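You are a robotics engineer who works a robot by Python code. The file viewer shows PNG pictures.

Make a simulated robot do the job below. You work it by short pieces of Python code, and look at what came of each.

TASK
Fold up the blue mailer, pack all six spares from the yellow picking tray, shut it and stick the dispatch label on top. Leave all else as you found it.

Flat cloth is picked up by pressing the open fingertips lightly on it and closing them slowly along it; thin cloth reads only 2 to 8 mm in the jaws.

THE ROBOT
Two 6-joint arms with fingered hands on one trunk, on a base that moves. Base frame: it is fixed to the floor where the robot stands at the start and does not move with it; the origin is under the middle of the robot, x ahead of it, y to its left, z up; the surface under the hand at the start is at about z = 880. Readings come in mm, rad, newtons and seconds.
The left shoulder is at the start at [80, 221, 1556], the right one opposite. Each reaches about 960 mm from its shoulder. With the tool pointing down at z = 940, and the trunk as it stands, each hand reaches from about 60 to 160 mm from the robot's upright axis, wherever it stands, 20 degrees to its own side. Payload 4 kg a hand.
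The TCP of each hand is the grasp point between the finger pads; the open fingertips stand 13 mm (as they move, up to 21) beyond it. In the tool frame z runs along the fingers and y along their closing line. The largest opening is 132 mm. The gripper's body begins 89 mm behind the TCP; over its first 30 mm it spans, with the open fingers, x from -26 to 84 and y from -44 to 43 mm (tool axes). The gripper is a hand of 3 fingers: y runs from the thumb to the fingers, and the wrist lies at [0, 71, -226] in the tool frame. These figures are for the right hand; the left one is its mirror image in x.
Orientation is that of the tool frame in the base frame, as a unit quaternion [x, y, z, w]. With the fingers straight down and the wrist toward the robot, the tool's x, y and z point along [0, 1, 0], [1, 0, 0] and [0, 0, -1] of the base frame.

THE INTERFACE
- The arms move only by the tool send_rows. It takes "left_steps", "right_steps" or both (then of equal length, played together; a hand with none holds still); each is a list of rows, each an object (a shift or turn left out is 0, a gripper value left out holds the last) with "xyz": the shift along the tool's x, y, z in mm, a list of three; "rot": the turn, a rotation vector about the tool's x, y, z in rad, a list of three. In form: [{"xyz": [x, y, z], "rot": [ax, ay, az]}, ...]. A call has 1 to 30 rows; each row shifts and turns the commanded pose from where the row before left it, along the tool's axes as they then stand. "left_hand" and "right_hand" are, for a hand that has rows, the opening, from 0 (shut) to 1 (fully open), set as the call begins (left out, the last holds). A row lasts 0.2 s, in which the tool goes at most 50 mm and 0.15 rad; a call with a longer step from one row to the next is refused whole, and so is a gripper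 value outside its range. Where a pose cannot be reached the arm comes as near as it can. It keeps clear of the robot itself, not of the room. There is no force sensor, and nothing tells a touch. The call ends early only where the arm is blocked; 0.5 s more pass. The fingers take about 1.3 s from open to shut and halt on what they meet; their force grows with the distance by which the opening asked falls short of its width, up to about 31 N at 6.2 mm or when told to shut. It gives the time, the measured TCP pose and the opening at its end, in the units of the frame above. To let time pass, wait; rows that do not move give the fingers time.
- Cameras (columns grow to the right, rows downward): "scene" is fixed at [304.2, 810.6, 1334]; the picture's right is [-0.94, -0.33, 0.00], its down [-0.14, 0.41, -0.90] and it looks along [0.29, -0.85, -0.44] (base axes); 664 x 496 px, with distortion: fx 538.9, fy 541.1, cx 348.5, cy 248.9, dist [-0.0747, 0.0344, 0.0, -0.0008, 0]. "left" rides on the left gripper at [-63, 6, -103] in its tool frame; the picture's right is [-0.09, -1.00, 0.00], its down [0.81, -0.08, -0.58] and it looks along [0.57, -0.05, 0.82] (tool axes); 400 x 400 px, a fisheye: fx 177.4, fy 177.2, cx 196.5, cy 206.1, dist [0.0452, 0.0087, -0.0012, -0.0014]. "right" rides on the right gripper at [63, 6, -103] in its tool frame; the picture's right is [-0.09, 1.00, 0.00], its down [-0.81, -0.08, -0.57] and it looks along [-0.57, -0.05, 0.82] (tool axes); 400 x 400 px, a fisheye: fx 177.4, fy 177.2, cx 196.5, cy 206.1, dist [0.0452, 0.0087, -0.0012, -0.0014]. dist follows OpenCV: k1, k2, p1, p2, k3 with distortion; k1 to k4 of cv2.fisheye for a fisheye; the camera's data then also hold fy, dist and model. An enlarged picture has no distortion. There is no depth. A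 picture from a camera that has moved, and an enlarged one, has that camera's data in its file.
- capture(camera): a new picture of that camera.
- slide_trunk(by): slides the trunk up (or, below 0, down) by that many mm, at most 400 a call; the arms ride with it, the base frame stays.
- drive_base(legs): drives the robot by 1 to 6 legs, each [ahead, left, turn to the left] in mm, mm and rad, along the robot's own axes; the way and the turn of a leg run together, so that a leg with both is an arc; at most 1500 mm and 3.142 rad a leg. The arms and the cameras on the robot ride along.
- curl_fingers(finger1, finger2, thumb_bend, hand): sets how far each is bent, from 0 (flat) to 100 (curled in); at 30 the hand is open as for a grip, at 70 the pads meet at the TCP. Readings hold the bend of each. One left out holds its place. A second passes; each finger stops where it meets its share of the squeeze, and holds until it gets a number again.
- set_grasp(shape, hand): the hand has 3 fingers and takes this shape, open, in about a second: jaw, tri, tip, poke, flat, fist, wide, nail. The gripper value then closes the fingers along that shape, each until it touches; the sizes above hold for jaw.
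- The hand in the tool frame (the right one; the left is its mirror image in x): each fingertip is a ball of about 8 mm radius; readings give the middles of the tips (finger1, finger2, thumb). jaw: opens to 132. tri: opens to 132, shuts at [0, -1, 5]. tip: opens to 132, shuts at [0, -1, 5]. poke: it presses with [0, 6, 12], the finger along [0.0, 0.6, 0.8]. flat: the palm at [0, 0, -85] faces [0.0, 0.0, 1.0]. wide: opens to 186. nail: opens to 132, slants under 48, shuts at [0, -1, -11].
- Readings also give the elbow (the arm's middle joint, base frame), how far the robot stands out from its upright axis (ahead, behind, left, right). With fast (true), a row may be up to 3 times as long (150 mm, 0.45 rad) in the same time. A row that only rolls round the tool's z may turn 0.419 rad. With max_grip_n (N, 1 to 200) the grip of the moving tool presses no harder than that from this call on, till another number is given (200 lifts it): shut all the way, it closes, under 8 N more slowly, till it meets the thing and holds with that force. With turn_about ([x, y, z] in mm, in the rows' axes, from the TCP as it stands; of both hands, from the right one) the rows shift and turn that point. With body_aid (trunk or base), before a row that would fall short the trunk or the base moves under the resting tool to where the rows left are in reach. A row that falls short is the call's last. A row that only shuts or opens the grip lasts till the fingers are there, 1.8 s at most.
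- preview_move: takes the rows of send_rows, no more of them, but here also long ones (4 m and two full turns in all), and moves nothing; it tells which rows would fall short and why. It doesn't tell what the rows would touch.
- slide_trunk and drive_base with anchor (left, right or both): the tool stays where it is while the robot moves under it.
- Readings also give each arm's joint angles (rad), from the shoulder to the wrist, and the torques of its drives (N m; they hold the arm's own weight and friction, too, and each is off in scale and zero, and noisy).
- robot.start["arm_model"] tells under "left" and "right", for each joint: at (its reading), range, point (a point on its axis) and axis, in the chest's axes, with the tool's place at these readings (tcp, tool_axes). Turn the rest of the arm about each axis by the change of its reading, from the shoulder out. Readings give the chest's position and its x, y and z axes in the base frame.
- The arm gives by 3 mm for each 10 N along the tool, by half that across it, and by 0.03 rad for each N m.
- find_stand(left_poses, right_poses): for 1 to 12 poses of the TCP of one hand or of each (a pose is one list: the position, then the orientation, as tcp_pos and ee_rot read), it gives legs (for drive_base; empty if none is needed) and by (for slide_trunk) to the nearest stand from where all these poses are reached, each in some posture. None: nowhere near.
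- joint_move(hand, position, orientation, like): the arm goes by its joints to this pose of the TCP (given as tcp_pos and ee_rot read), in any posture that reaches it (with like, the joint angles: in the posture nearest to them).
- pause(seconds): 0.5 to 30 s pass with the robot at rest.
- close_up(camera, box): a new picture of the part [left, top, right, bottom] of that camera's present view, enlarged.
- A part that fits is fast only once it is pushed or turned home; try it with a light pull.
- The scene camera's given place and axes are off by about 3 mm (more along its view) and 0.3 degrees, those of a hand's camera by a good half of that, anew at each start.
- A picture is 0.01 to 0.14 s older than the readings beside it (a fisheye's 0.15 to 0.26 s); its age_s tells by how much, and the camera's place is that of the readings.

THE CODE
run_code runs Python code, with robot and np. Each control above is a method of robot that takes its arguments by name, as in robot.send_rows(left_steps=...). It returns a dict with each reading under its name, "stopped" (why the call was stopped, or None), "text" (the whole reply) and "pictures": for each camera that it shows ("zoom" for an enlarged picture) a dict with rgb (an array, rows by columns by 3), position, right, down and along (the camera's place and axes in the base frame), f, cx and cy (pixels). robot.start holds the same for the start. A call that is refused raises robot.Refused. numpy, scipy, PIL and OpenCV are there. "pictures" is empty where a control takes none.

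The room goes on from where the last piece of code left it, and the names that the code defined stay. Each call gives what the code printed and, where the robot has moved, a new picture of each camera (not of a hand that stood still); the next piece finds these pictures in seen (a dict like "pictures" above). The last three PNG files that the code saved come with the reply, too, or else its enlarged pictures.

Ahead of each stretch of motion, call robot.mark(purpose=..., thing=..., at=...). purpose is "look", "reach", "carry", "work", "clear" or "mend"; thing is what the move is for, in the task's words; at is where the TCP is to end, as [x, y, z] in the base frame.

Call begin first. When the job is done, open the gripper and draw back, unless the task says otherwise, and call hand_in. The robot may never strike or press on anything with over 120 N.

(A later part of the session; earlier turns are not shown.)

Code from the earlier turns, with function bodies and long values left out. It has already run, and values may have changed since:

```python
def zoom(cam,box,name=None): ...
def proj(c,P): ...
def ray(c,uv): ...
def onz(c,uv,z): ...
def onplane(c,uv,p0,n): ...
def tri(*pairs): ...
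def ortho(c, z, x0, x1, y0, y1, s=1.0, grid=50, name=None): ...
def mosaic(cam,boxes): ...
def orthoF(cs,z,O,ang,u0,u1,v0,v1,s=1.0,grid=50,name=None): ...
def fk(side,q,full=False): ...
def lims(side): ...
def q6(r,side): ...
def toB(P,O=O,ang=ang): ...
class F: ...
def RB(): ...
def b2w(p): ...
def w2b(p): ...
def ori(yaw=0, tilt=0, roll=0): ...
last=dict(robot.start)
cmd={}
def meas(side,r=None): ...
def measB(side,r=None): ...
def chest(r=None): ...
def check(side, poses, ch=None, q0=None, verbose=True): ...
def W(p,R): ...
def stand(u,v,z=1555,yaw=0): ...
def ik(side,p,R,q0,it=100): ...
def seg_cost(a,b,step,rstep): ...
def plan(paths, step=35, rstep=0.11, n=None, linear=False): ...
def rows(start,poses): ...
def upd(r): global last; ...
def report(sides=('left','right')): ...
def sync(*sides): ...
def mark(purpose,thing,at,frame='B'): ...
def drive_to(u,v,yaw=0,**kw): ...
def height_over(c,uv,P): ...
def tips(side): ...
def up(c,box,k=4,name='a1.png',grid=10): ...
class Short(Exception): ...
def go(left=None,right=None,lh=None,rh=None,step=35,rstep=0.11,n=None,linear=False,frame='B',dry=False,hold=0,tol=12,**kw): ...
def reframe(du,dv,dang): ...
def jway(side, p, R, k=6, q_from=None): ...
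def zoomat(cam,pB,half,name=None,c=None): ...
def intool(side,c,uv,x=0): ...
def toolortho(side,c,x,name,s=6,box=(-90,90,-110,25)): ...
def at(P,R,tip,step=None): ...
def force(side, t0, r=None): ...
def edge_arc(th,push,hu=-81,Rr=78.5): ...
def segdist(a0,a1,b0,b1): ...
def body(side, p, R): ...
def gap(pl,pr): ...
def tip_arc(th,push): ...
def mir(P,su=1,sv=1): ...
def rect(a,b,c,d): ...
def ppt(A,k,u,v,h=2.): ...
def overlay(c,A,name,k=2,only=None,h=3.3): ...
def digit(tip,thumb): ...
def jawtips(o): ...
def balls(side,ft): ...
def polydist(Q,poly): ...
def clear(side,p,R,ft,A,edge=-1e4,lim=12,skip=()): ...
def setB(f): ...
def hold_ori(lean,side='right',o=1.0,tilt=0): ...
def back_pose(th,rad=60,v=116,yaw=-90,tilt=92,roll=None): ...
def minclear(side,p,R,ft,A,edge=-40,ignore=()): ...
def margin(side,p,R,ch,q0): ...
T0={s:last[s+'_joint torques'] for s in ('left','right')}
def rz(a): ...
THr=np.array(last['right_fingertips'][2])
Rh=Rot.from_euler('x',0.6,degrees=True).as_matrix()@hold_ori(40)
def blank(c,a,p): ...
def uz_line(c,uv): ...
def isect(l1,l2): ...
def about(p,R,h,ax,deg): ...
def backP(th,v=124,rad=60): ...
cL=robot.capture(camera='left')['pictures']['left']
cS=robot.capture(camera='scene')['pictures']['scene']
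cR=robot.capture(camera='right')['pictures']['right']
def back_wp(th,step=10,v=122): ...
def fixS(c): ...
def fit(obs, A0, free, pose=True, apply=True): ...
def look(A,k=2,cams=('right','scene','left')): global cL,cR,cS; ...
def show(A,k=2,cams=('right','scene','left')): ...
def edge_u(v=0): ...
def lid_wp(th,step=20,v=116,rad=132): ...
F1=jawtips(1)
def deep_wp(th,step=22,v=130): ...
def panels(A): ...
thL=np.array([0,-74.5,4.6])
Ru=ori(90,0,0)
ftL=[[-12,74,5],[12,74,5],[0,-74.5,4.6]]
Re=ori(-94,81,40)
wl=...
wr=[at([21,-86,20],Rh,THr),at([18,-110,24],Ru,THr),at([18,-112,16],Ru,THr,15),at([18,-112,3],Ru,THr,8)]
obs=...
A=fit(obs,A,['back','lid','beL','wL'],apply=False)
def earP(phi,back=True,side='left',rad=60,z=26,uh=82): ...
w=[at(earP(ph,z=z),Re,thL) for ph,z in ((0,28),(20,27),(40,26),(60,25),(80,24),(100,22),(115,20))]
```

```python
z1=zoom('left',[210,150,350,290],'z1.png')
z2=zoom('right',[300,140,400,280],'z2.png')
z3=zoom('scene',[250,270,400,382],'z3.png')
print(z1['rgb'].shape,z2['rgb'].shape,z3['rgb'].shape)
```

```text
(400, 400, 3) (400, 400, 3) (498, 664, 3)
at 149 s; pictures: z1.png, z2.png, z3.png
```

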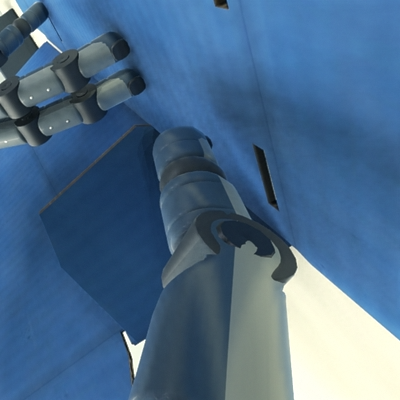

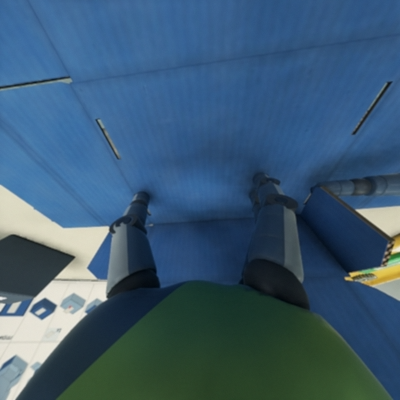

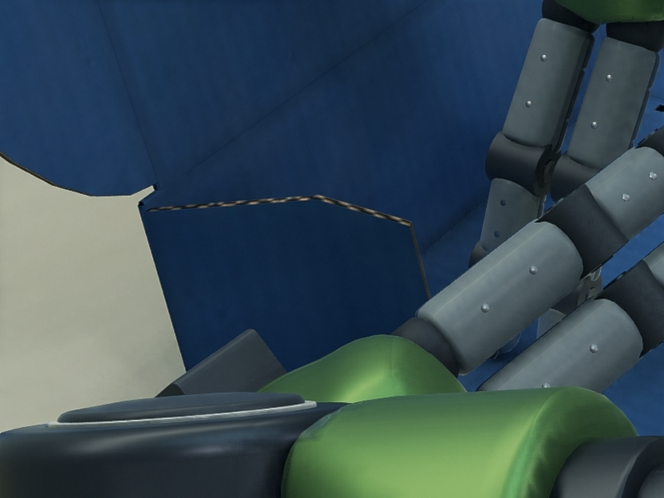

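```python
obs=[(z1,1,(42,215),'beL',141,201,1),(z1,1,(137,126),'beL',88,201,1),(z1,1,(60,264),'beL',154,177,1),(z3,1,(412,222),'beL',141,201,1.5),(z3,1,(319,197),'beL',154,177,1.5),(z3,1,(148,210),'beL',158,123,1.5),
     (z1,1,(258,147),'base',26,120.5),(z1,1,(275,208),'base',59,120.5),(z2,1,(389,82),'base',-59,120.5),(z2,1,(354,134),'base',-26,120.5),(z2,1,(98,119),'base',-59,-120.5),(z2,1,(118,159),'base',-26,-120.5)]
A=fit(obs,dict(A,beL=112,back=77),['back','beL'],apply=False)
R_,t_=panels(A)['beL'];print((tips('left')[2]-t_)@R_)
for (n,(a,b)) in {'tipcorner':(84,197),'hinge':(84,123)}.items(): print(n,ppt(A,'beL',a,b))
```

```text
pose [-2.9  0.3 -0. ] {'back': 74.1, 'lid': -6.1, 'beL': 113.0, 'wL': 0.6} res [3.4 2.5 2.5 1.9 0.4 2.1 1.2 1.1 2.  1.8 0.7 1.8]
[ 82.1 186.8  -8.4]
tipcorner [16.3 94.1 23.5]
hinge [ 81.8 123.    4.9]
at 149 s; pictures: none, as the robot has not moved
```

```python
reframe(-2,0.3,0)
def earQ(k,ph,wall,h,r):
    sv=1 if k[-1]=='L' else -1;sb=1 if k[0]=='b' else -1
    return ppt({'back':wall,'front':wall,k:ph},k,sb*(81+h),sv*(123+r),-7.5)
w=[at(earQ('beL',ph,74,h,r),Re,thL) for ph,h,r in ((98,8,58),(92,22,52),(112,20,54),(130,19,56),(142,19,57),(150,19,58))]
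for x in w: print(x[0]+Re@thL)
go(left=w,step=12,hold=5)
print(tips('left'),force('left',T0['left']))
look(dict(A,back=74,beL=150),cams=('right','left'))
z3=zoom('scene',[250,270,400,382],'z3.png')
```

```text
[ 26.7 124.3  25.9]
[ 36.8 130.7  37.6]
[ 35.  111.6  36. ]
[39.1 94.3 33.8]
[45.3 83.9 32. ]
[50.5 77.5 30.5]
left margin 0.43 (joint 5, row 0) err 0.000 maxstep 0.04 end [0.18, -0.06, 1.34, 1.01, -1.06, -2.47]
rows 13
  left B [ 0.3 73.8 88.6] err [-2.   0.1  1.2] rot [ 0.  -0.2  0.1] grip 131.2 bend [30.0, 30.0, 31.0] t 153.0
[[-56.5  59.5 136.4]
 [-38.3  59.7 152. ]
 [ 49.1  78.5  30.9]] [0.1 0.4 0.4]
at 153 s; pictures: scene, left, a1.png, a2.png, z3.png
```

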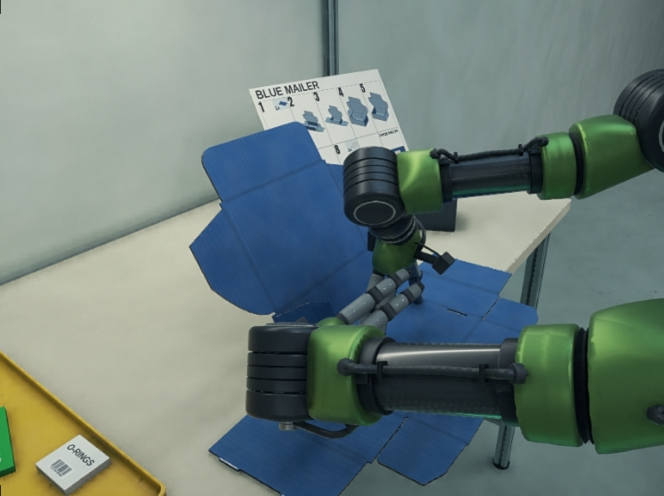

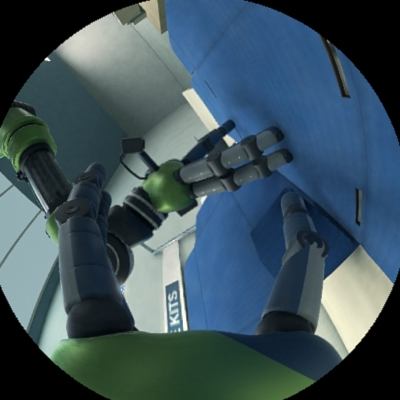

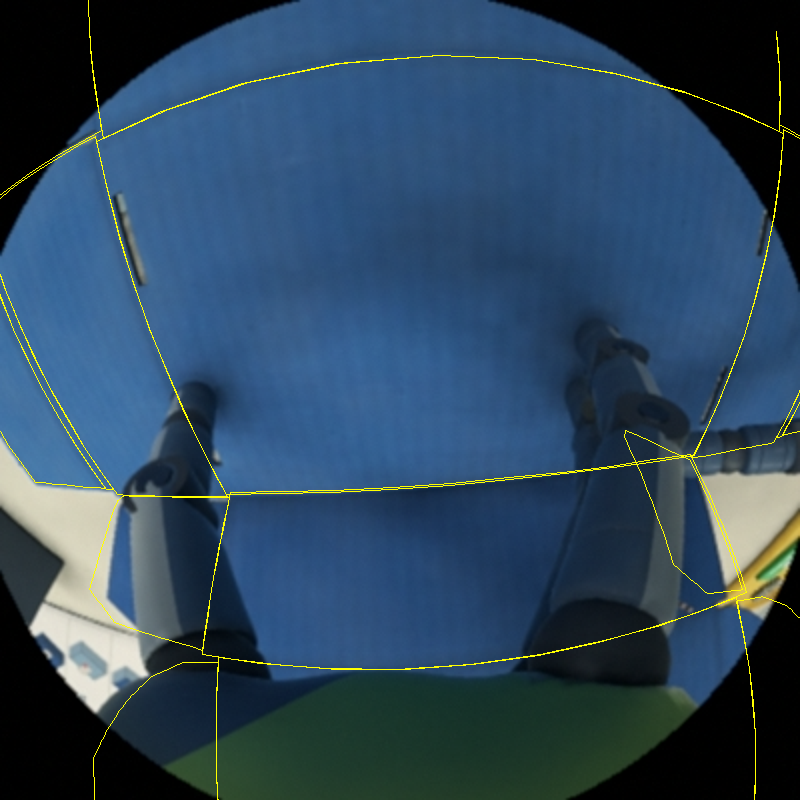

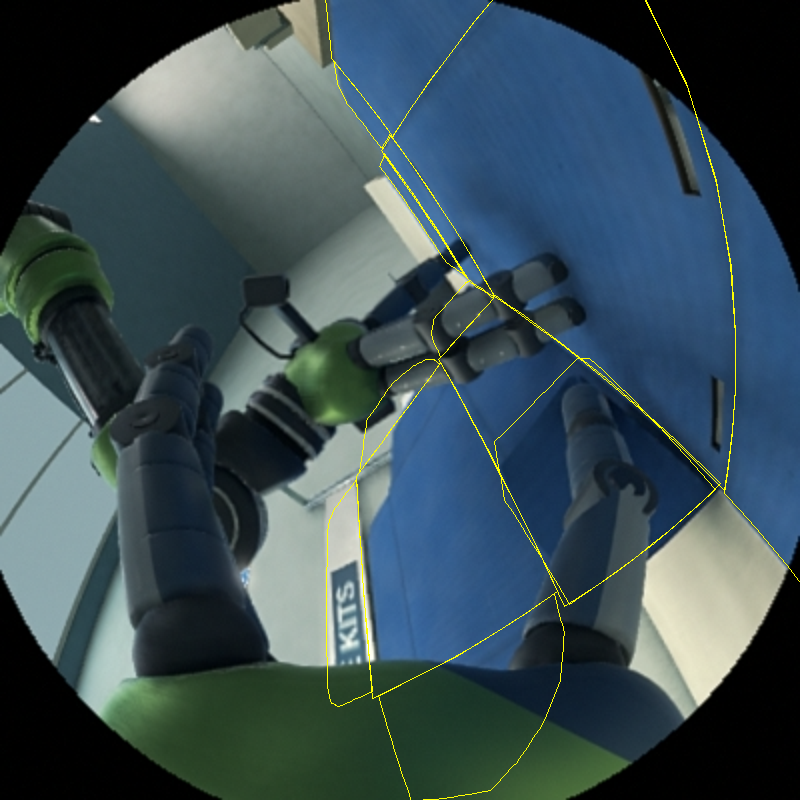

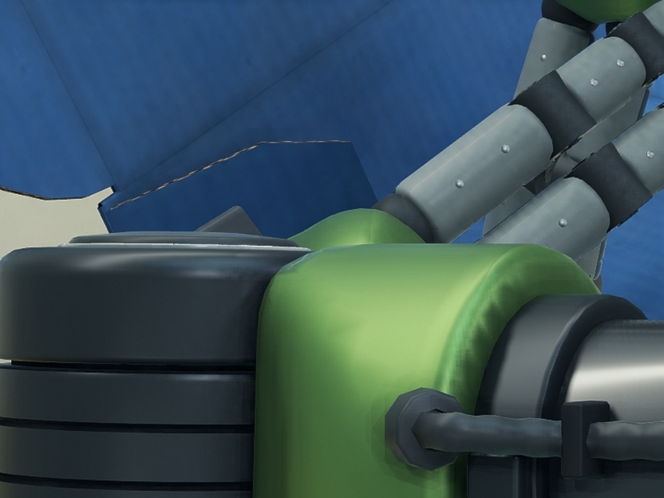

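```python
obs=[(z3,1,(351,142),'beL',141,201,1.5),(z3,1,(262,143),'beL',154,177,1.5),(z3,1,(108,209),'beL',158,123,1.5),(cL,2,(502,456),'beL',141,201,1),(cL,2,(574,374),'beL',88,201,1),(cL,2,(717,489),'beL',84,123,1)]
A=fit(obs,dict(A,beL=145,back=64),['back','beL'],pose=False)
R_,t_=panels(A)['beL'];print((tips('left')[2]-t_)@R_)
```

```text
pose [0. 0. 0.] {'back': 64.1, 'lid': -6.1, 'beL': 154.4, 'wL': 0.6} res [0.4 2.1 0.2 1.8 0.9 0.2]
[ 93.1 181.  -16. ]
at 153 s; pictures: none, as the robot has not moved
```

```python
A.update(back=73,beL=85)
def frontP(th,v=70,rad=60):
    return ppt({'front':th},'front',-81-rad,v,-7.5)
sv=np.array([0,.41,-.91])
pR=(w2b(cmd['right'][0]),RB().T@cmd['right'][1])
q=q6(last,'left')
for o in [(-60,95,45),(-60,105,45),(-65,100,55),(-50,105,35),(-70,95,60),(-55,110,20)]:
    R=ori(*o);print(o,(R@sv).round(2))
    for th in (0,10,30):
        p=at(frontP(th),R,thL);m,q_=margin('left',*p,chest(),q)
        print('   ',th,frontP(th).round(),clear('left',*p,ftL,dict(A,front=th),edge=-50),round(m,2),q_.round(2),(p[0]+R@[0,71,-226]).round())
```

```text
(-60, 95, 45) [-0.7  0.7  0.2]
    0 [-141.   70.   -8.] th1-front:-7 th2-front:-7 th0-front:7 -0.36 [-0.2 -0.6  1.4  2.2 -0.5 -3.4] [-339.  236.   81.]
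    10 [-142.   70.    3.] th1-front:-4 th2-front:-4 th0-front:9 -0.31 [-0.2 -0.6  1.5  2.2 -0.4 -3.3] [-339.  236.   91.]
    30 [-138.   70.   24.] th2-front:0 th1-front:2 -0.17 [-0.1 -0.7  1.6  2.1 -0.4 -3.2] [-335.  236.  112.]
(-60, 105, 45) [-0.6  0.8  0.1]
    0 [-141.   70.   -8.] th1-front:-5 th2-front:-4 th0-front:3 th0-feL:7 th1-feL:8 -0.19 [ 0.4 -0.5  1.2  1.7 -1.  -3.2] [-321.  267.   50.]
    10 [-142.   70.    3.] th1-front:-2 th2-front:-1 th0-front:5 th0-feL:9 th1-feL:10 -0.15 [ 0.4 -0.5  1.3  1.7 -1.  -3.1] [-321.  267.   60.]
    30 [-138.   70.   24.] th2-front:0 th1-front:4 th0-front:12 -0.07 [ 0.4 -0.6  1.4  1.7 -1.  -3.1] [-317.  267.   81.]
(-65, 100, 55) [-0.6  0.8  0.1]
    0 [-141.   70.   -8.] th1-front:-6 th2-front:-5 th0-front:3 th0-feL:7 th1-feL:8 -0.39 [ 0.3 -0.5  1.2  1.8 -1.  -3.4] [-324.  263.   52.]
    10 [-142.   70.    3.] th1-front:-3 th2-front:-2 th0-front:5 th0-feL:9 th1-feL:9 -0.36 [ 0.3 -0.5  1.3  1.8 -1.  -3.4] [-325.  263.   62.]
    30 [-138.   70.   24.] th2-front:0 th1-front:3 th0-front:11 -0.28 [ 0.3 -0.6  1.4  1.7 -0.9 -3.3] [-321.  263.   83.]
(-50, 105, 35) [-0.7  0.7  0.1]
    0 [-141.   70.   -8.] th1-front:-5 th2-front:-4 th0-front:9 -0.22 [-0.1 -0.6  1.3  2.3 -0.6 -3.2] [-344.  240.   59.]
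    10 [-142.   70.    3.] th1-front:-2 th2-front:-1 th0-front:11 -0.18 [-0.1 -0.6  1.4  2.2 -0.6 -3.2] [-345.  240.   69.]
    30 [-138.   70.   24.] th2-front:0 th1-front:5 -0.08 [-0.1 -0.6  1.4  2.2 -0.6 -3.1] [-341.  240.   90.]
(-70, 95, 60) [-0.6  0.8  0.2]
    0 [-141.   70.   -8.] th1-front:-7 th2-front:-5 th0-front:3 th0-feL:7 th1-feL:8 -0.5 [ 0.3 -0.5  1.3  1.8 -0.9 -3.5] [-326.  261.   55.]
    10 [-142.   70.    3.] th1-front:-4 th2-front:-3 th0-front:5 th0-feL:9 th1-feL:9 -0.46 [ 0.3 -0.5  1.3  1.8 -0.9 -3.5] [-326.  261.   65.]
    30 [-138.   70.   24.] th2-front:0 th1-front:2 th0-front:11 -0.38 [ 0.3 -0.6  1.4  1.8 -0.9 -3.4] [-322.  261.   86.]
(-55, 110, 20) [-0.6  0.8  0.1]
    0 [-141.   70.   -8.] th1-front:-4 th2-front:-3 th0-front:3 th0-feL:7 th1-feL:8 0.31 [ 0.5 -0.5  1.2  1.6 -1.1 -2.7] [-310.  277.   47.]
    10 [-142.   70.    3.] th1-front:-1 th2-front:0 th0-front:6 th0-feL:10 th1-feL:10 0.34 [ 0.5 -0.5  1.3  1.5 -1.1 -2.7] [-311.  277.   57.]
    30 [-138.   70.   24.] th2-front:0 th1-front:5 0.42 [ 0.4 -0.5  1.4  1.5 -1.1 -2.6] [-307.  277.   78.]
at 153 s; pictures: none, as the robot has not moved
```

```python
Rf0=ori(-62,105,15)
w1=[at([33,108,33],Re,thL,22),at([20,150,38],Re,thL,25),at([-60,160,45],ori(-85,85,32),thL),at([-165,125,35],ori(-72,95,22),thL),at([-182,112,5],ori(-66,102,17),thL,25),at([-176,104,-15],Rf0,thL,20),at([-143,72,-15],Rf0,thL,22)]
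w2=[at(frontP(th),ori(*o),thL) for th,o in ((0,(-62,105,15)),(20,(-63,103,16)),(45,(-66,98,18)),(70,(-71,92,21)),(95,(-76,86,24)),(120,(-81,81,25)),(138,(-84,77,25)),(149,(-85,75,25)))]
P=go(left=w1+w2,dry=True)
for i,(p,R) in enumerate(P['left'][:18]):
    pb,Rb=w2b(p),RB().T@R
    print(i,(pb+Rb@thL).round(),clear('left',pb,Rb,ftL,A,edge=-50),gap((p,R),cmd['right']))
for th,x in zip((0,20,45,70,95,120,138,149),w2): print(th,clear('left',*x,ftL,dict(A,front=th),edge=-50),gap(W(*x),cmd['right']),'|',clear('right',*measB('right'),F1,dict(A,front=th),skip=('base','oR')))
```

```text
left margin 0.38 (joint 5, row 10) err 0.000 maxstep 0.22 end [0.05, -0.33, 1.76, 0.67, -1.06, -1.86]
rows 19 left hand would fall short: row 8, 9, 15 (row 8: the arm would meet the robot's body; short by 29.0 mm and 0.087 rad; another posture of the arm reaches the last pose; with body_aid the robot looks for a place from which the rows are in reach)
left fingertips at the last pose, as now bent (base frame): [[358.0, 241.0, 1047.0], [380.0, 239.0, 1057.0], [435.0, 270.0, 922.0]]
0 [39. 95. 32.] th1-beL:-10 th2-beL:0 th0-beL:1 (49, 'fing', 'wrist')
1 [ 30. 117.  34.] th2-beL:-9 th1-beL:-1 (61, 'fing', 'wrist')
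2 [ 23. 142.  36.] th2-beL:4 (78, 'fing', 'wrist')
3 [  7. 158.  40.]  (90, 'fing', 'wrist')
4 [-37. 162.  45.]  (107, 'fing', 'wrist')
5 [-77. 155.  44.]  (125, 'fing', 'wrist')
6 [-119.  142.   41.]  (149, 'fing', 'wrist')
7 [-155.  129.   37.]  (173, 'fing', 'wrist')
8 [-174.  120.   27.]  (190, 'fing', 'wrist')
9 [-182.  112.    3.]  (203, 'thumb', 'cam')
10 [-176.  104.  -15.]  (202, 'thumb', 'cam')
11 [-162.   90.  -15.] th2-front:7 th1-front:9 (184, 'fing', 'cam')
12 [-145.   74.  -15.] th1-front:0 th0-front:3 th2-front:3 th0-feL:5 th1-feL:5 (160, 'fing', 'cam')
13 [-141.   70.   13.] th2-front:2 th1-front:5 th0-front:11 (145, 'thumb', 'cam')
14 [-128.   70.   40.]  (125, 'thumb', 'cam')
15 [-111.   70.   55.]  (105, 'fing', 'wrist')
16 [-89.  70.  62.]  (82, 'fing', 'wrist')
17 [-60.  70.  59.]  (57, 'fing', 'wrist')
0 th1-front:-8 th2-front:-5 th0-front:-2 th0-feL:1 th1-feL:2 (154, 'fing', 'cam') | f12-table:1 f22-table:1 th2-table:1
20 th1-front:-2 th2-front:-1 th0-front:2 th0-feL:5 th1-feL:5 (144, 'thumb', 'cam') | f12-table:1 f22-table:1 th2-table:1
45 th2-front:0 th1-front:2 th0-front:8 th0-feL:10 th1-feL:10 (127, 'thumb', 'cam') | f12-table:1 f22-table:1 th2-table:1
70 th2-front:0 th1-front:6 (104, 'fing', 'wrist') | f12-table:1 f22-table:1 th2-table:1
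95 th2-front:0 th1-front:10 (79, 'fing', 'wrist') | f12-table:1 f22-table:1 th2-table:1
120 th2-front:0 (56, 'fing', 'wrist') | f12-table:1 f22-table:1 th2-table:1
138 th2-front:0 (46, 'fing', 'wrist') | f12-table:1 f22-table:1 th2-table:1
149 th2-front:0 (44, 'fing', 'wrist') | f12-table:1 f22-table:1 th2-table:1 f11-front:12
at 153 s; pictures: scene
```

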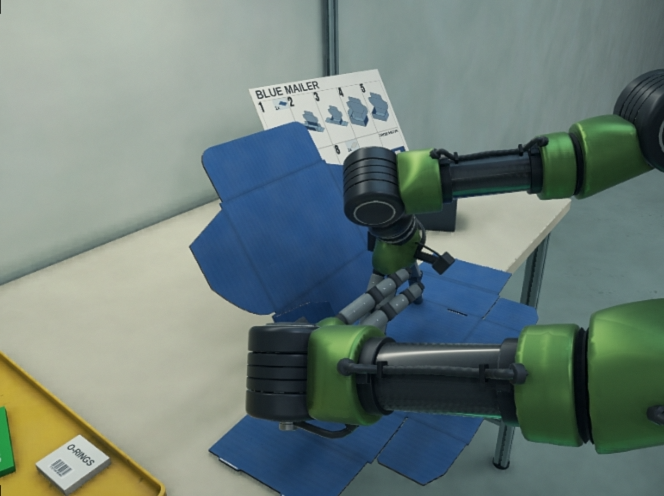

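```python
def tryit(v,yaw,tilt,roll,dv=35):
    Rf0=ori(yaw,tilt,roll)
    w1=[at([33,110,33],Re,thL,22),at([20,152,38],Re,thL,25),at([-60,170,45],ori(-90,88,32),thL),at([-150,v+dv+20,35],ori(yaw-8,tilt-10,roll+7),thL),at([-174,v+dv+8,8],ori(yaw-3,tilt-3,roll+2),thL,25),at([-172,v+dv,-16],Rf0,thL,20),at([-143,v+2,-17],Rf0,thL,22)]
    w2=[at(frontP(th,v),ori(yaw+(-88-yaw)*f,tilt+(75-tilt)*f,roll+(25-roll)*f),thL,20) for th,f in ((0,0),(20,.08),(45,.25),(70,.45),(95,.65),(120,.83),(138,.95),(149,1))]
    return w1,w2
for a in [(100,-68,106,15),(100,-75,110,15),(95,-68,106,5),(105,-62,105,15)]:
    w1,w2=tryit(*a);print(a)
    P=go(left=w1+w2,dry=True)
    print(clear('left',*w2[0][:2],ftL,A,edge=-50))
```

```text
(100, -68, 106, 15)
left margin 0.35 (joint 5, row 10) err 0.000 maxstep 0.16 end [0.18, -0.3, 1.73, 0.71, -1.18, -2.01]
rows 22 left hand would fall short: row 17, 18 (row 17: the arm would meet the robot's body; short by 13.0 mm and 0.052 rad; another posture of the arm reaches the last pose; with body_aid the robot looks for a place from which the rows are in reach)
left fingertips at the last pose, as now bent (base frame): [[364.0, 274.0, 1046.0], [385.0, 271.0, 1057.0], [442.0, 299.0, 921.0]]
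th1-feL:-7 th1-front:-5 th2-front:-4 th0-feL:-4 th2-feL:-4
(100, -75, 110, 15)
left margin 0.27 (joint 4, row 8) err 0.000 maxstep 0.18 end [0.18, -0.3, 1.73, 0.71, -1.18, -2.01]
rows 22 every row is in reach
left fingertips at the last pose, as now bent (base frame): [[364.0, 274.0, 1047.0], [385.0, 271.0, 1057.0], [442.0, 299.0, 922.0]]
th0-feL:-7 th1-feL:-6 th1-front:-3 th2-front:-3 th2-feL:-3 palm-feL:11
(95, -68, 106, 5)
left margin 0.33 (joint 4, row 10) err 0.000 maxstep 0.16 end [0.17, -0.3, 1.73, 0.71, -1.17, -2.0]
rows 23 every row is in reach
left fingertips at the last pose, as now bent (base frame): [[363.0, 270.0, 1047.0], [384.0, 266.0, 1057.0], [441.0, 294.0, 921.0]]
th1-feL:-8 th1-front:-6 th2-front:-5 th0-feL:-5 th2-feL:-3 th0-front:12
(105, -62, 105, 15)
left margin 0.36 (joint 5, row 10) err 0.000 maxstep 0.21 end [0.2, -0.3, 1.73, 0.72, -1.2, -2.03]
rows 22 left hand would fall short: row 9, 16, 17 (row 9: the arm would meet the robot's body; short by 12.0 mm and 0.052 rad; another posture of the arm reaches the last pose; with body_aid the robot looks for a place from which the rows are in reach)
left fingertips at the last pose, as now bent (base frame): [[365.0, 279.0, 1047.0], [386.0, 275.0, 1057.0], [443.0, 304.0, 922.0]]
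th1-feL:-7 th2-feL:-5 th1-front:-4 th2-front:-4 th0-feL:2
at 153 s; pictures: scene
```

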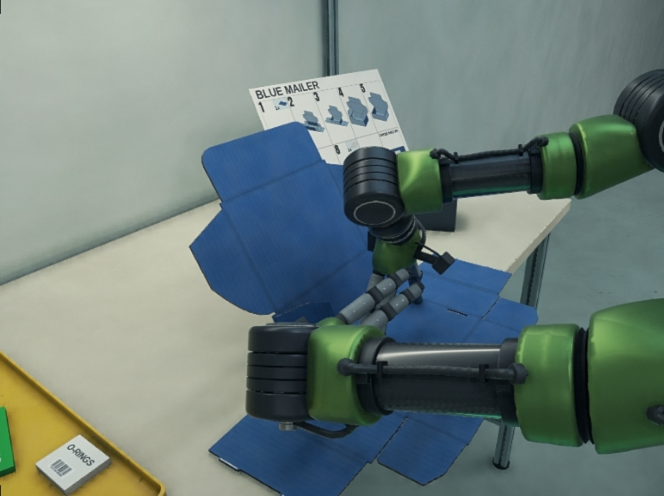

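```python
w1,w2=tryit(100,-75,110,15)
Rf0=ori(-75,110,15)
w1[-2]=at([-174,130,-18],Rf0,thL,20);w1[-1]=at([-143,102,-19],Rf0,thL,22)
P=go(left=w1,dry=True)
bad=False
for i,(p,R) in enumerate(P['left']):
    pb,Rb=w2b(p),RB().T@R
    print(i,(pb+Rb@thL).round(),clear('left',pb,Rb,ftL,A,edge=-50))
    if i>3 and minclear('left',pb,Rb,ftL,A,edge=-50)<2: bad=True
if not bad:
    mark('reach','mailer front wall',w1[-1][0])
    go(left=w1)
    look(A)
```

```text
left margin 0.27 (joint 4, row 8) err 0.000 maxstep 0.18 end [0.66, -0.18, 0.99, 1.15, -1.52, -2.64]
rows 13 every row is in reach
left fingertips at the last pose, as now bent (base frame): [[289.0, 375.0, 994.0], [312.0, 377.0, 1000.0], [337.0, 327.0, 861.0]]
0 [39. 95. 32.] th1-beL:-10 th2-beL:0 th0-beL:1
1 [ 31. 116.  34.] th2-beL:-9 th1-beL:-2
2 [ 24. 140.  36.] th2-beL:2
3 [ 11. 159.  39.] 
4 [-28. 168.  44.] 
5 [-68. 169.  44.] 
6 [-110.  164.   41.] 
7 [-146.  157.   36.] 
8 [-167.  147.   21.] 
9 [-175.  141.   -1.] th2-feL:10
10 [-174.  131.  -18.] 
11 [-164.  119.  -19.] th2-front:12
12 [-143.  102.  -19.] th0-feL:5 th1-feL:5 th1-front:9 th2-front:9 th2-feL:9
left margin 0.27 (joint 4, row 8) err 0.000 maxstep 0.18 end [0.66, -0.18, 0.99, 1.15, -1.52, -2.64]
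rows 13
  left B [-167.9  126.4   49.8] err [-0.1  0.2  2.7] rot [-0.2 -0.1  0. ] grip 132.0 bend [30.0, 30.0, 24.0] t 156.2
at 156 s; pictures: scene, left, a1.png, a2.png, a3.png
```

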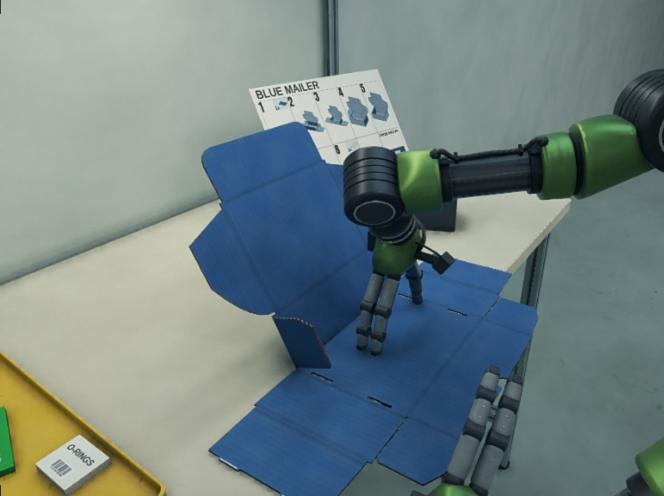

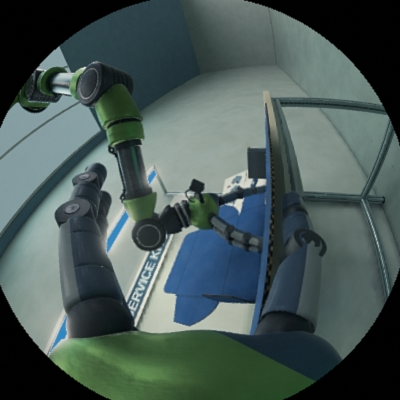

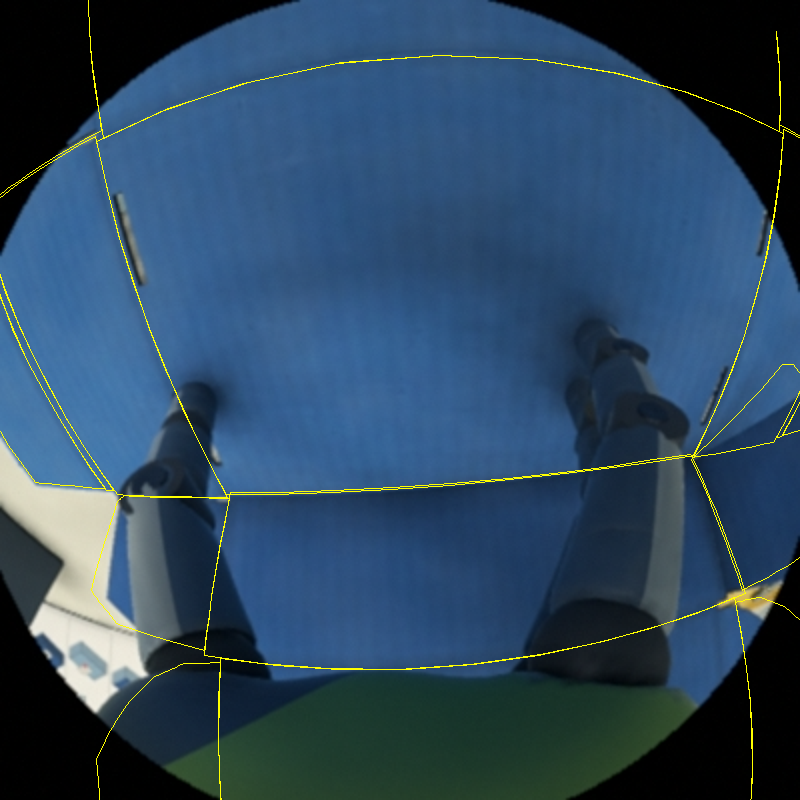

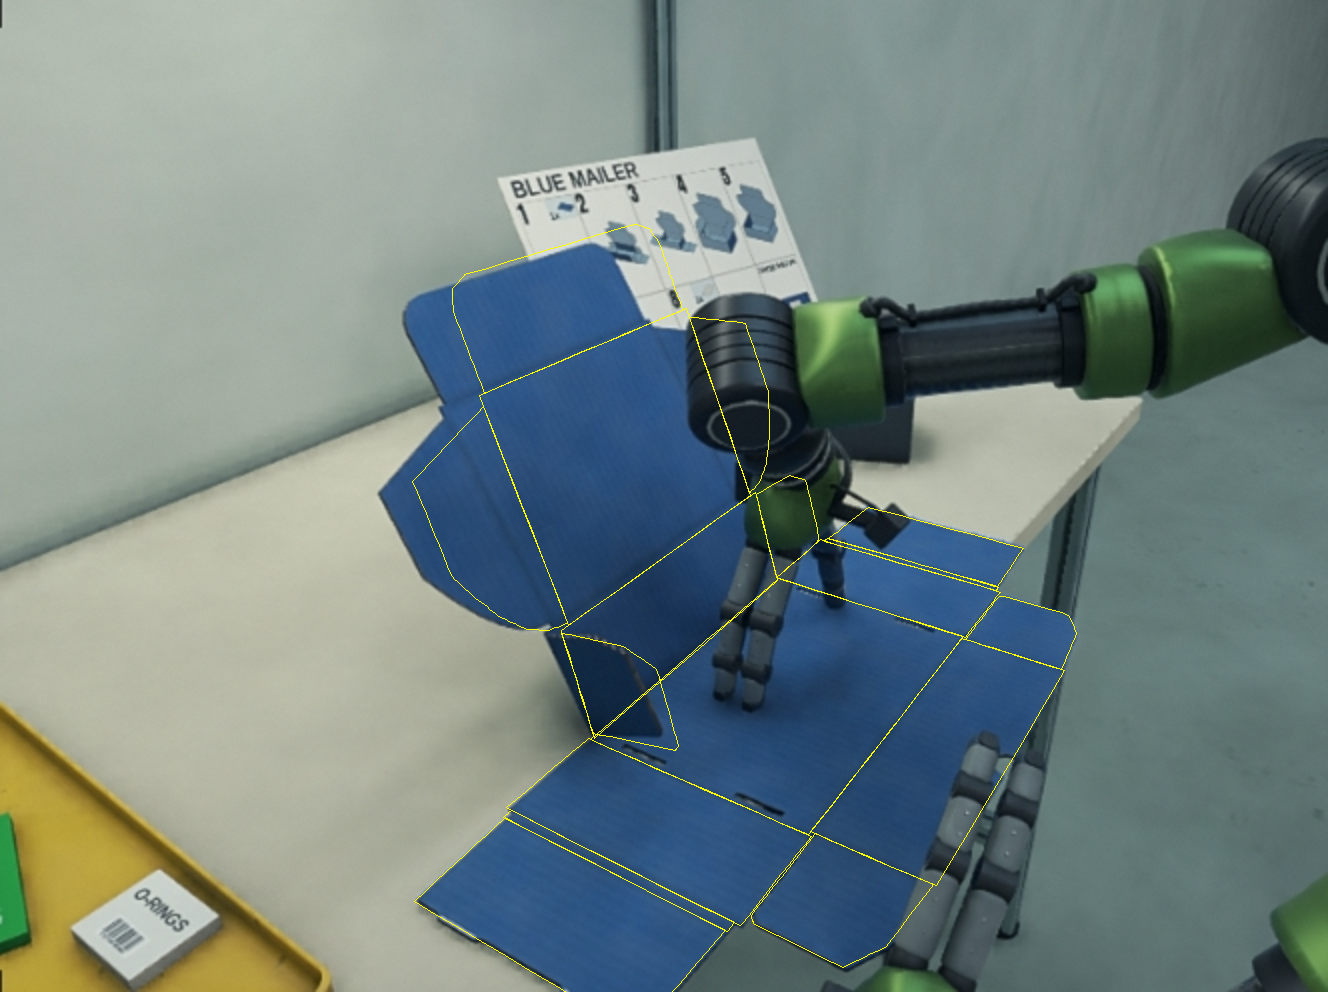

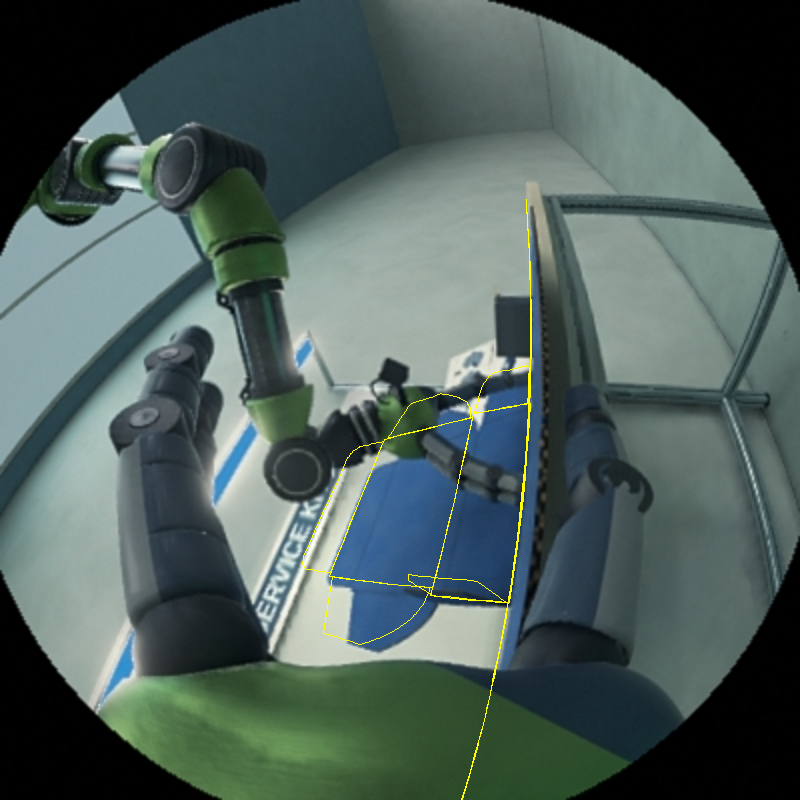

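```python
print(tips('left'),last['left_fingertips'],force('left',T0['left']))
z1=zoom('left',[200,200,360,360],'z1.png')
z3=zoom('scene',[340,346,540,496],'z3.png')
r=upd(robot.capture(camera='left')) if False else None
print(last['left_bend'])
```

```text
[[-201.9  137.4  116.4]
 [-179.9  144.8  122.1]
 [-143.1  101.6  -16.2]] [[-11.7, 74.4, 6.6], [12.2, 74.4, 5.1], [-0.2, -74.6, 5.0]] [-3.5 22.5 -2.3]
[30.0, 30.0, 24.0]
at 156 s; pictures: z1.png, z3.png
```

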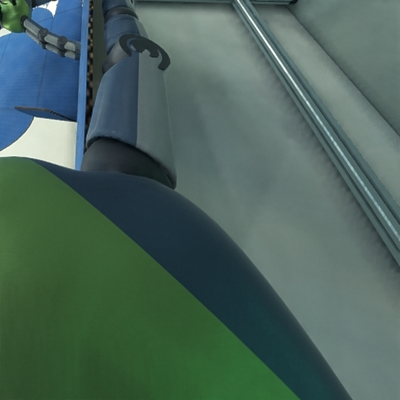

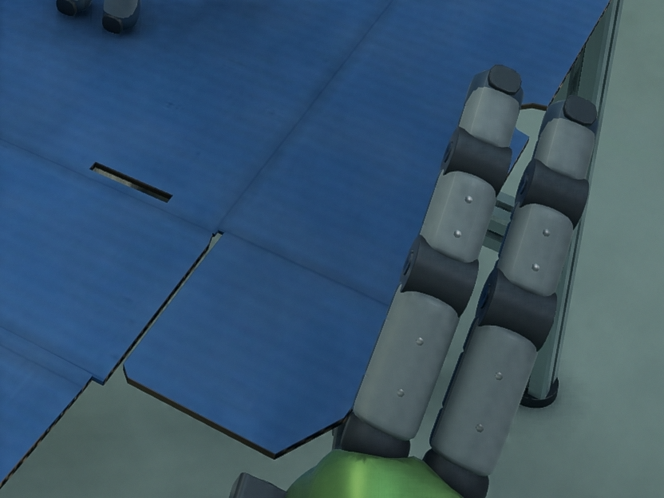

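```python
pr=(w2b(cmd['right'][0])-[0,0,3],RB().T@cmd['right'][1])
ww=w2[:-1]
mark('work','mailer front wall',w2[-1][0])
go(left=ww,right=[pr]*len(ww),step=20,tol=16)
print(tips('left'),tips('right'))
A.update(back=64,beL=80)
look(dict(A,front=138))
```

```text
left margin 0.44 (joint 5, row 0) err 0.000 maxstep 0.15 end [0.21, -0.31, 1.76, 0.74, -1.22, -2.02]
right margin 0.28 (joint 4, row 0) err 0.000 maxstep 0.00 end [-0.54, 0.31, 1.06, -0.61, -1.72, -1.07]
rows 9
  left B [-74.2  84.3 118.3] err [-1.6 -1.7  2.1] rot [-0.3  0.6 -0.1] grip 132.0 bend [30.0, 30.0, 29.0] t 158.6
  right B [ 21.7 -37.3  14.1] err [ 0.1  1.  10.8] rot [ 0.2 -0.1 -0.4] grip 132.1 bend [30.0, 30.0, 30.0] t 158.6
[[-112.6   59.3  178.5]
 [ -90.9   61.8  188.5]
 [ -46.8   95.2   55.1]] [[   9.5   37.2    9.5]
 [  34.    37.2    9.6]
 [  21.9 -112.5    9.7]]
at 159 s; pictures: scene, left, a1.png, a2.png, a3.png
```

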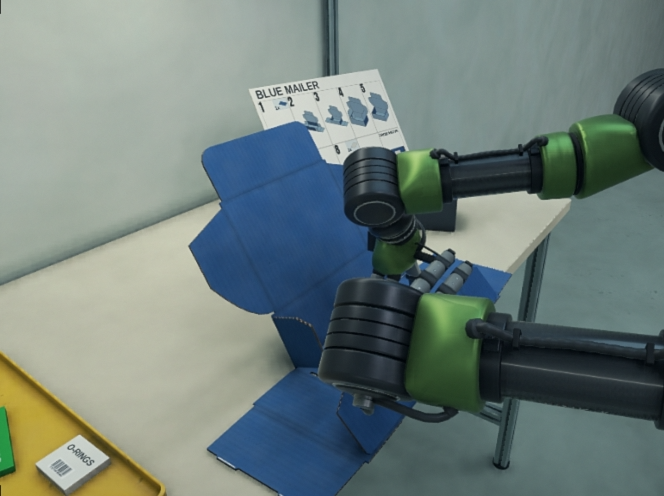

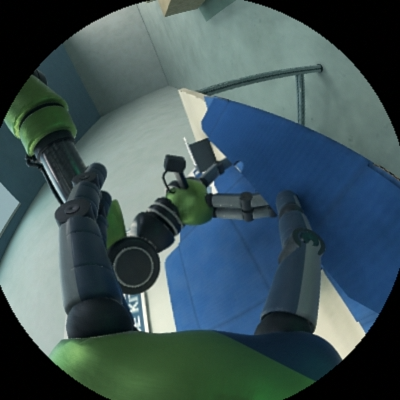

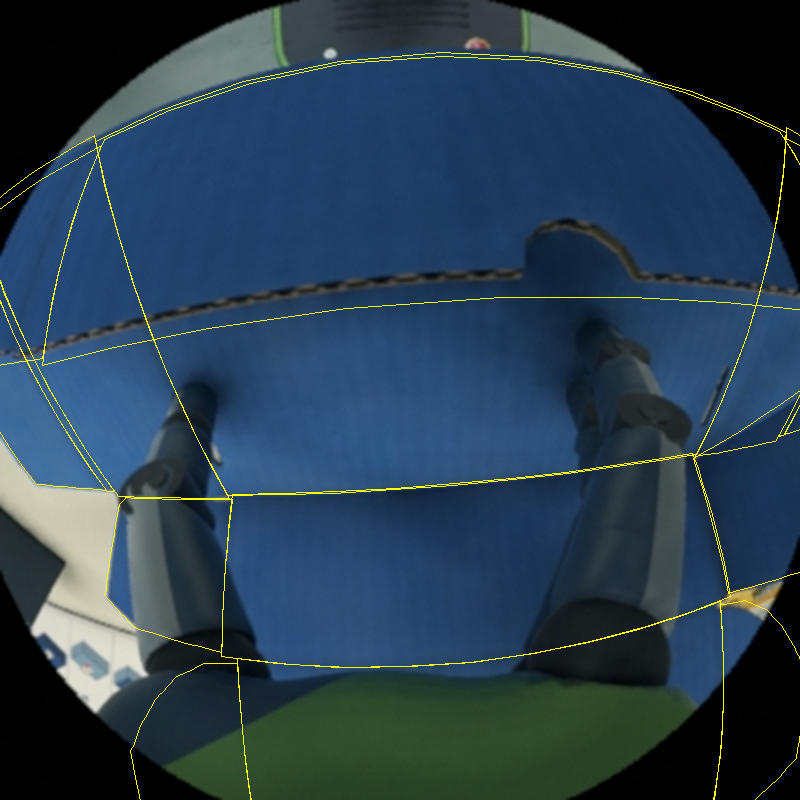

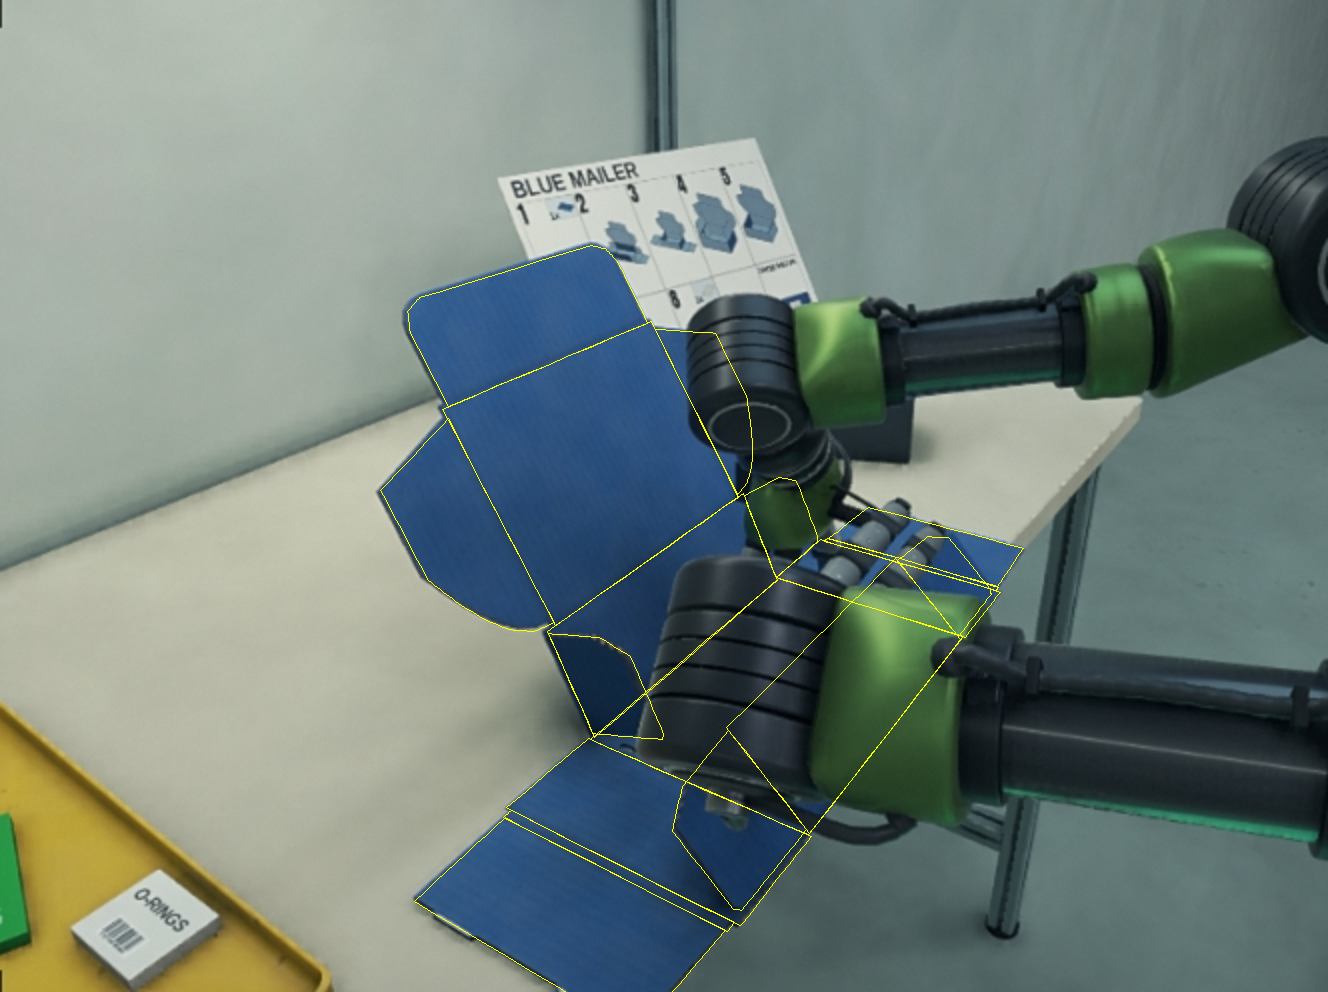

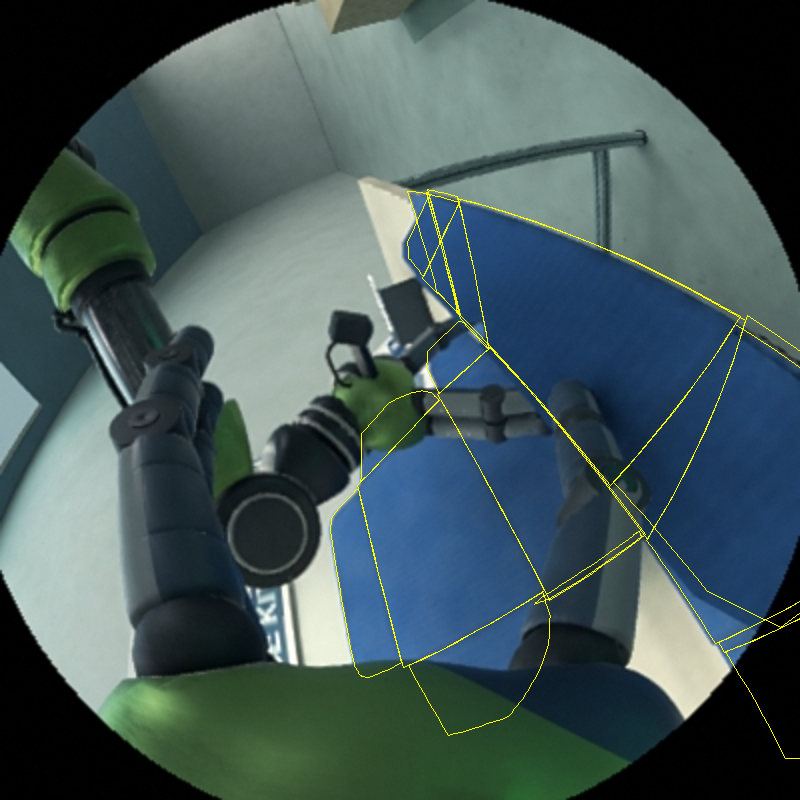

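```python
Rf1=ori(-88,75,25)
go(left=[at(frontP(149,100),Rf1,thL),at(frontP(159,100),Rf1,thL)],step=10,hold=4)
print(tips('left'),force('left',T0['left']))
look(dict(A,front=156),cams=('right','left'))
```

```text
left margin 0.81 (joint 4, row 0) err 0.000 maxstep 0.03 end [0.18, -0.27, 1.69, 0.72, -1.17, -2.03]
rows 7
  left B [-65.2  84.2 108.3] err [-6.5  0.2  9.6] rot [0.2 0.2 0.1] grip 132.0 bend [30.0, 30.0, 29.0] t 161.1
[[-104.4   57.   167. ]
 [ -82.9   59.2  177.4]
 [ -37.5   96.7   45.8]] [-15.2   2.2  24.7]
at 161 s; pictures: scene, left, a1.png, a2.png
```

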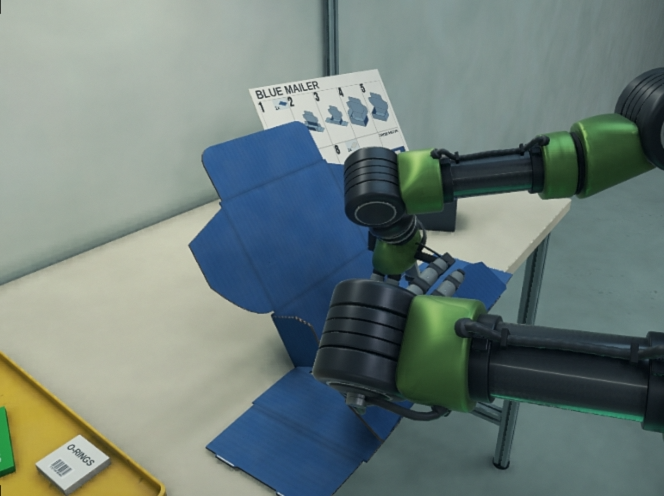

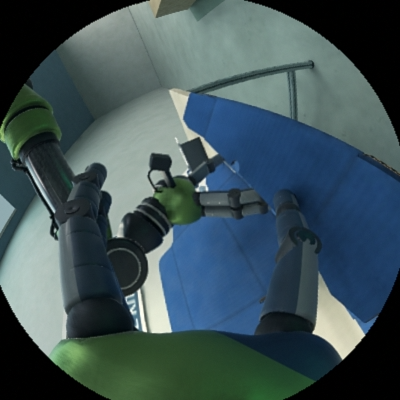

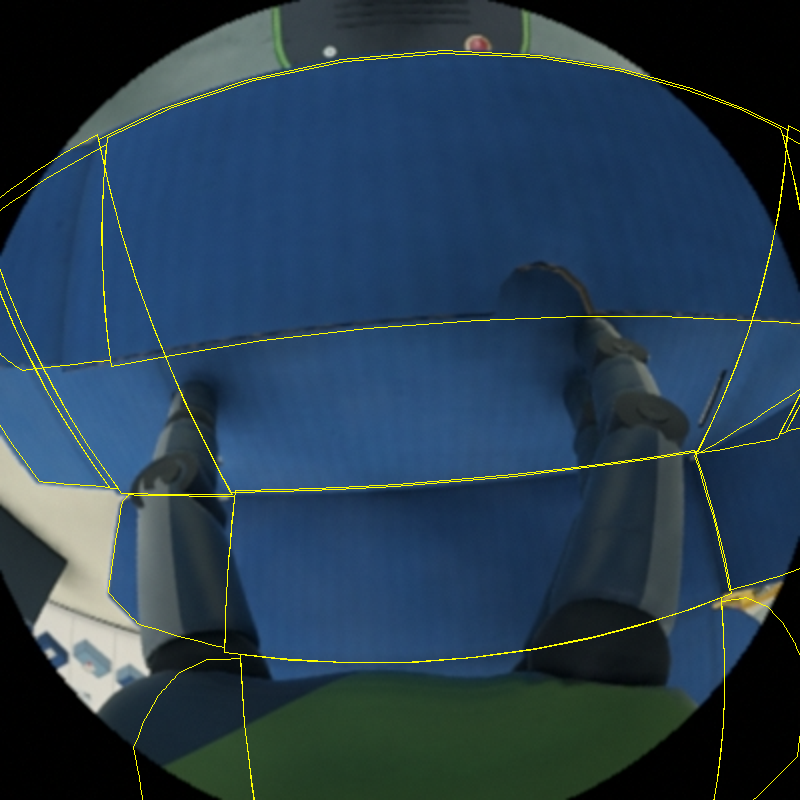

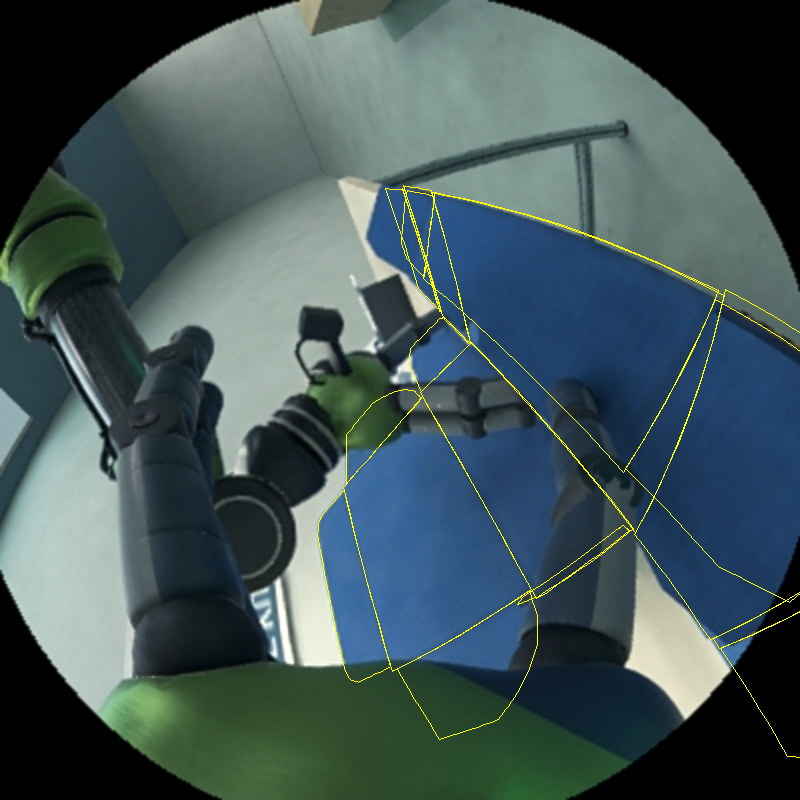

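```python
w=[at(frontP(125,112),Rf1,thL,22),at(frontP(95,135,58),Rf1,thL,25),at([-112,165,44],Rf1,thL,25),at([-110,180,30],Rf1,thL,20)]
mark('reach','mailer ear',w[-1][0])
go(left=w,step=25)
look(dict(A,front=80))
```

```text
left margin 0.59 (joint 4, row 6) err 0.000 maxstep 0.09 end [0.6, -0.39, 1.77, 0.74, -1.42, -2.37]
Traceback (most recent call last):
  File "code115", line 3, in <module>
    go(left=w,step=25)
    ~~^^^^^^^^^^^^^^^^
  File "code17", line 17, in go
    if 'would fall short' in pv: raise Short(pv)
                                 ^^^^^^^^^^^^^^^
Short: left hand would fall short: row 5 (row 5: the arm would meet the robot's body; short by 5.0 mm and 0.0 rad; another posture of the arm reaches the last pose; with body_aid the robot looks for a place from which the rows are in reach)
left fingertips at the last pose, as now bent (base frame): [[310.0, 370.0, 1036.0], [332.0, 366.0, 1046.0], [385.0, 391.0, 915.0]]
at 161 s; pictures: scene
```

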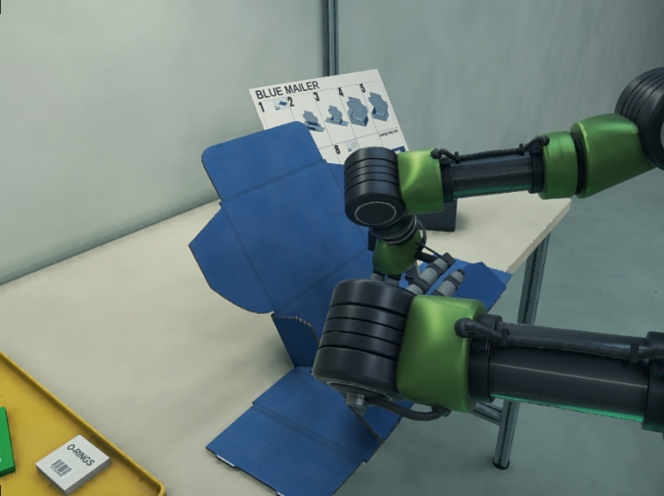

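```python
Rf2=ori(-90,84,25)
w=[at(frontP(125,112),ori(-88,78,25),thL,22),at(frontP(95,135,58),Rf2,thL,25),at([-112,165,44],Rf2,thL,25),at([-110,180,30],Rf2,thL,20)]
go(left=w,step=25)
look(dict(A,front=80))
```

```text
left margin 0.44 (joint 4, row 6) err 0.000 maxstep 0.10 end [0.67, -0.28, 1.6, 0.83, -1.57, -2.49]
rows 7
  left B [-142.6  176.1   98.4] err [-1.1 -0.7  0.8] rot [-0.2  0.1  0.1] grip 132.0 bend [30.0, 30.0, 26.0] t 163.2
at 163 s; pictures: scene, left, a1.png, a2.png, a3.png
```

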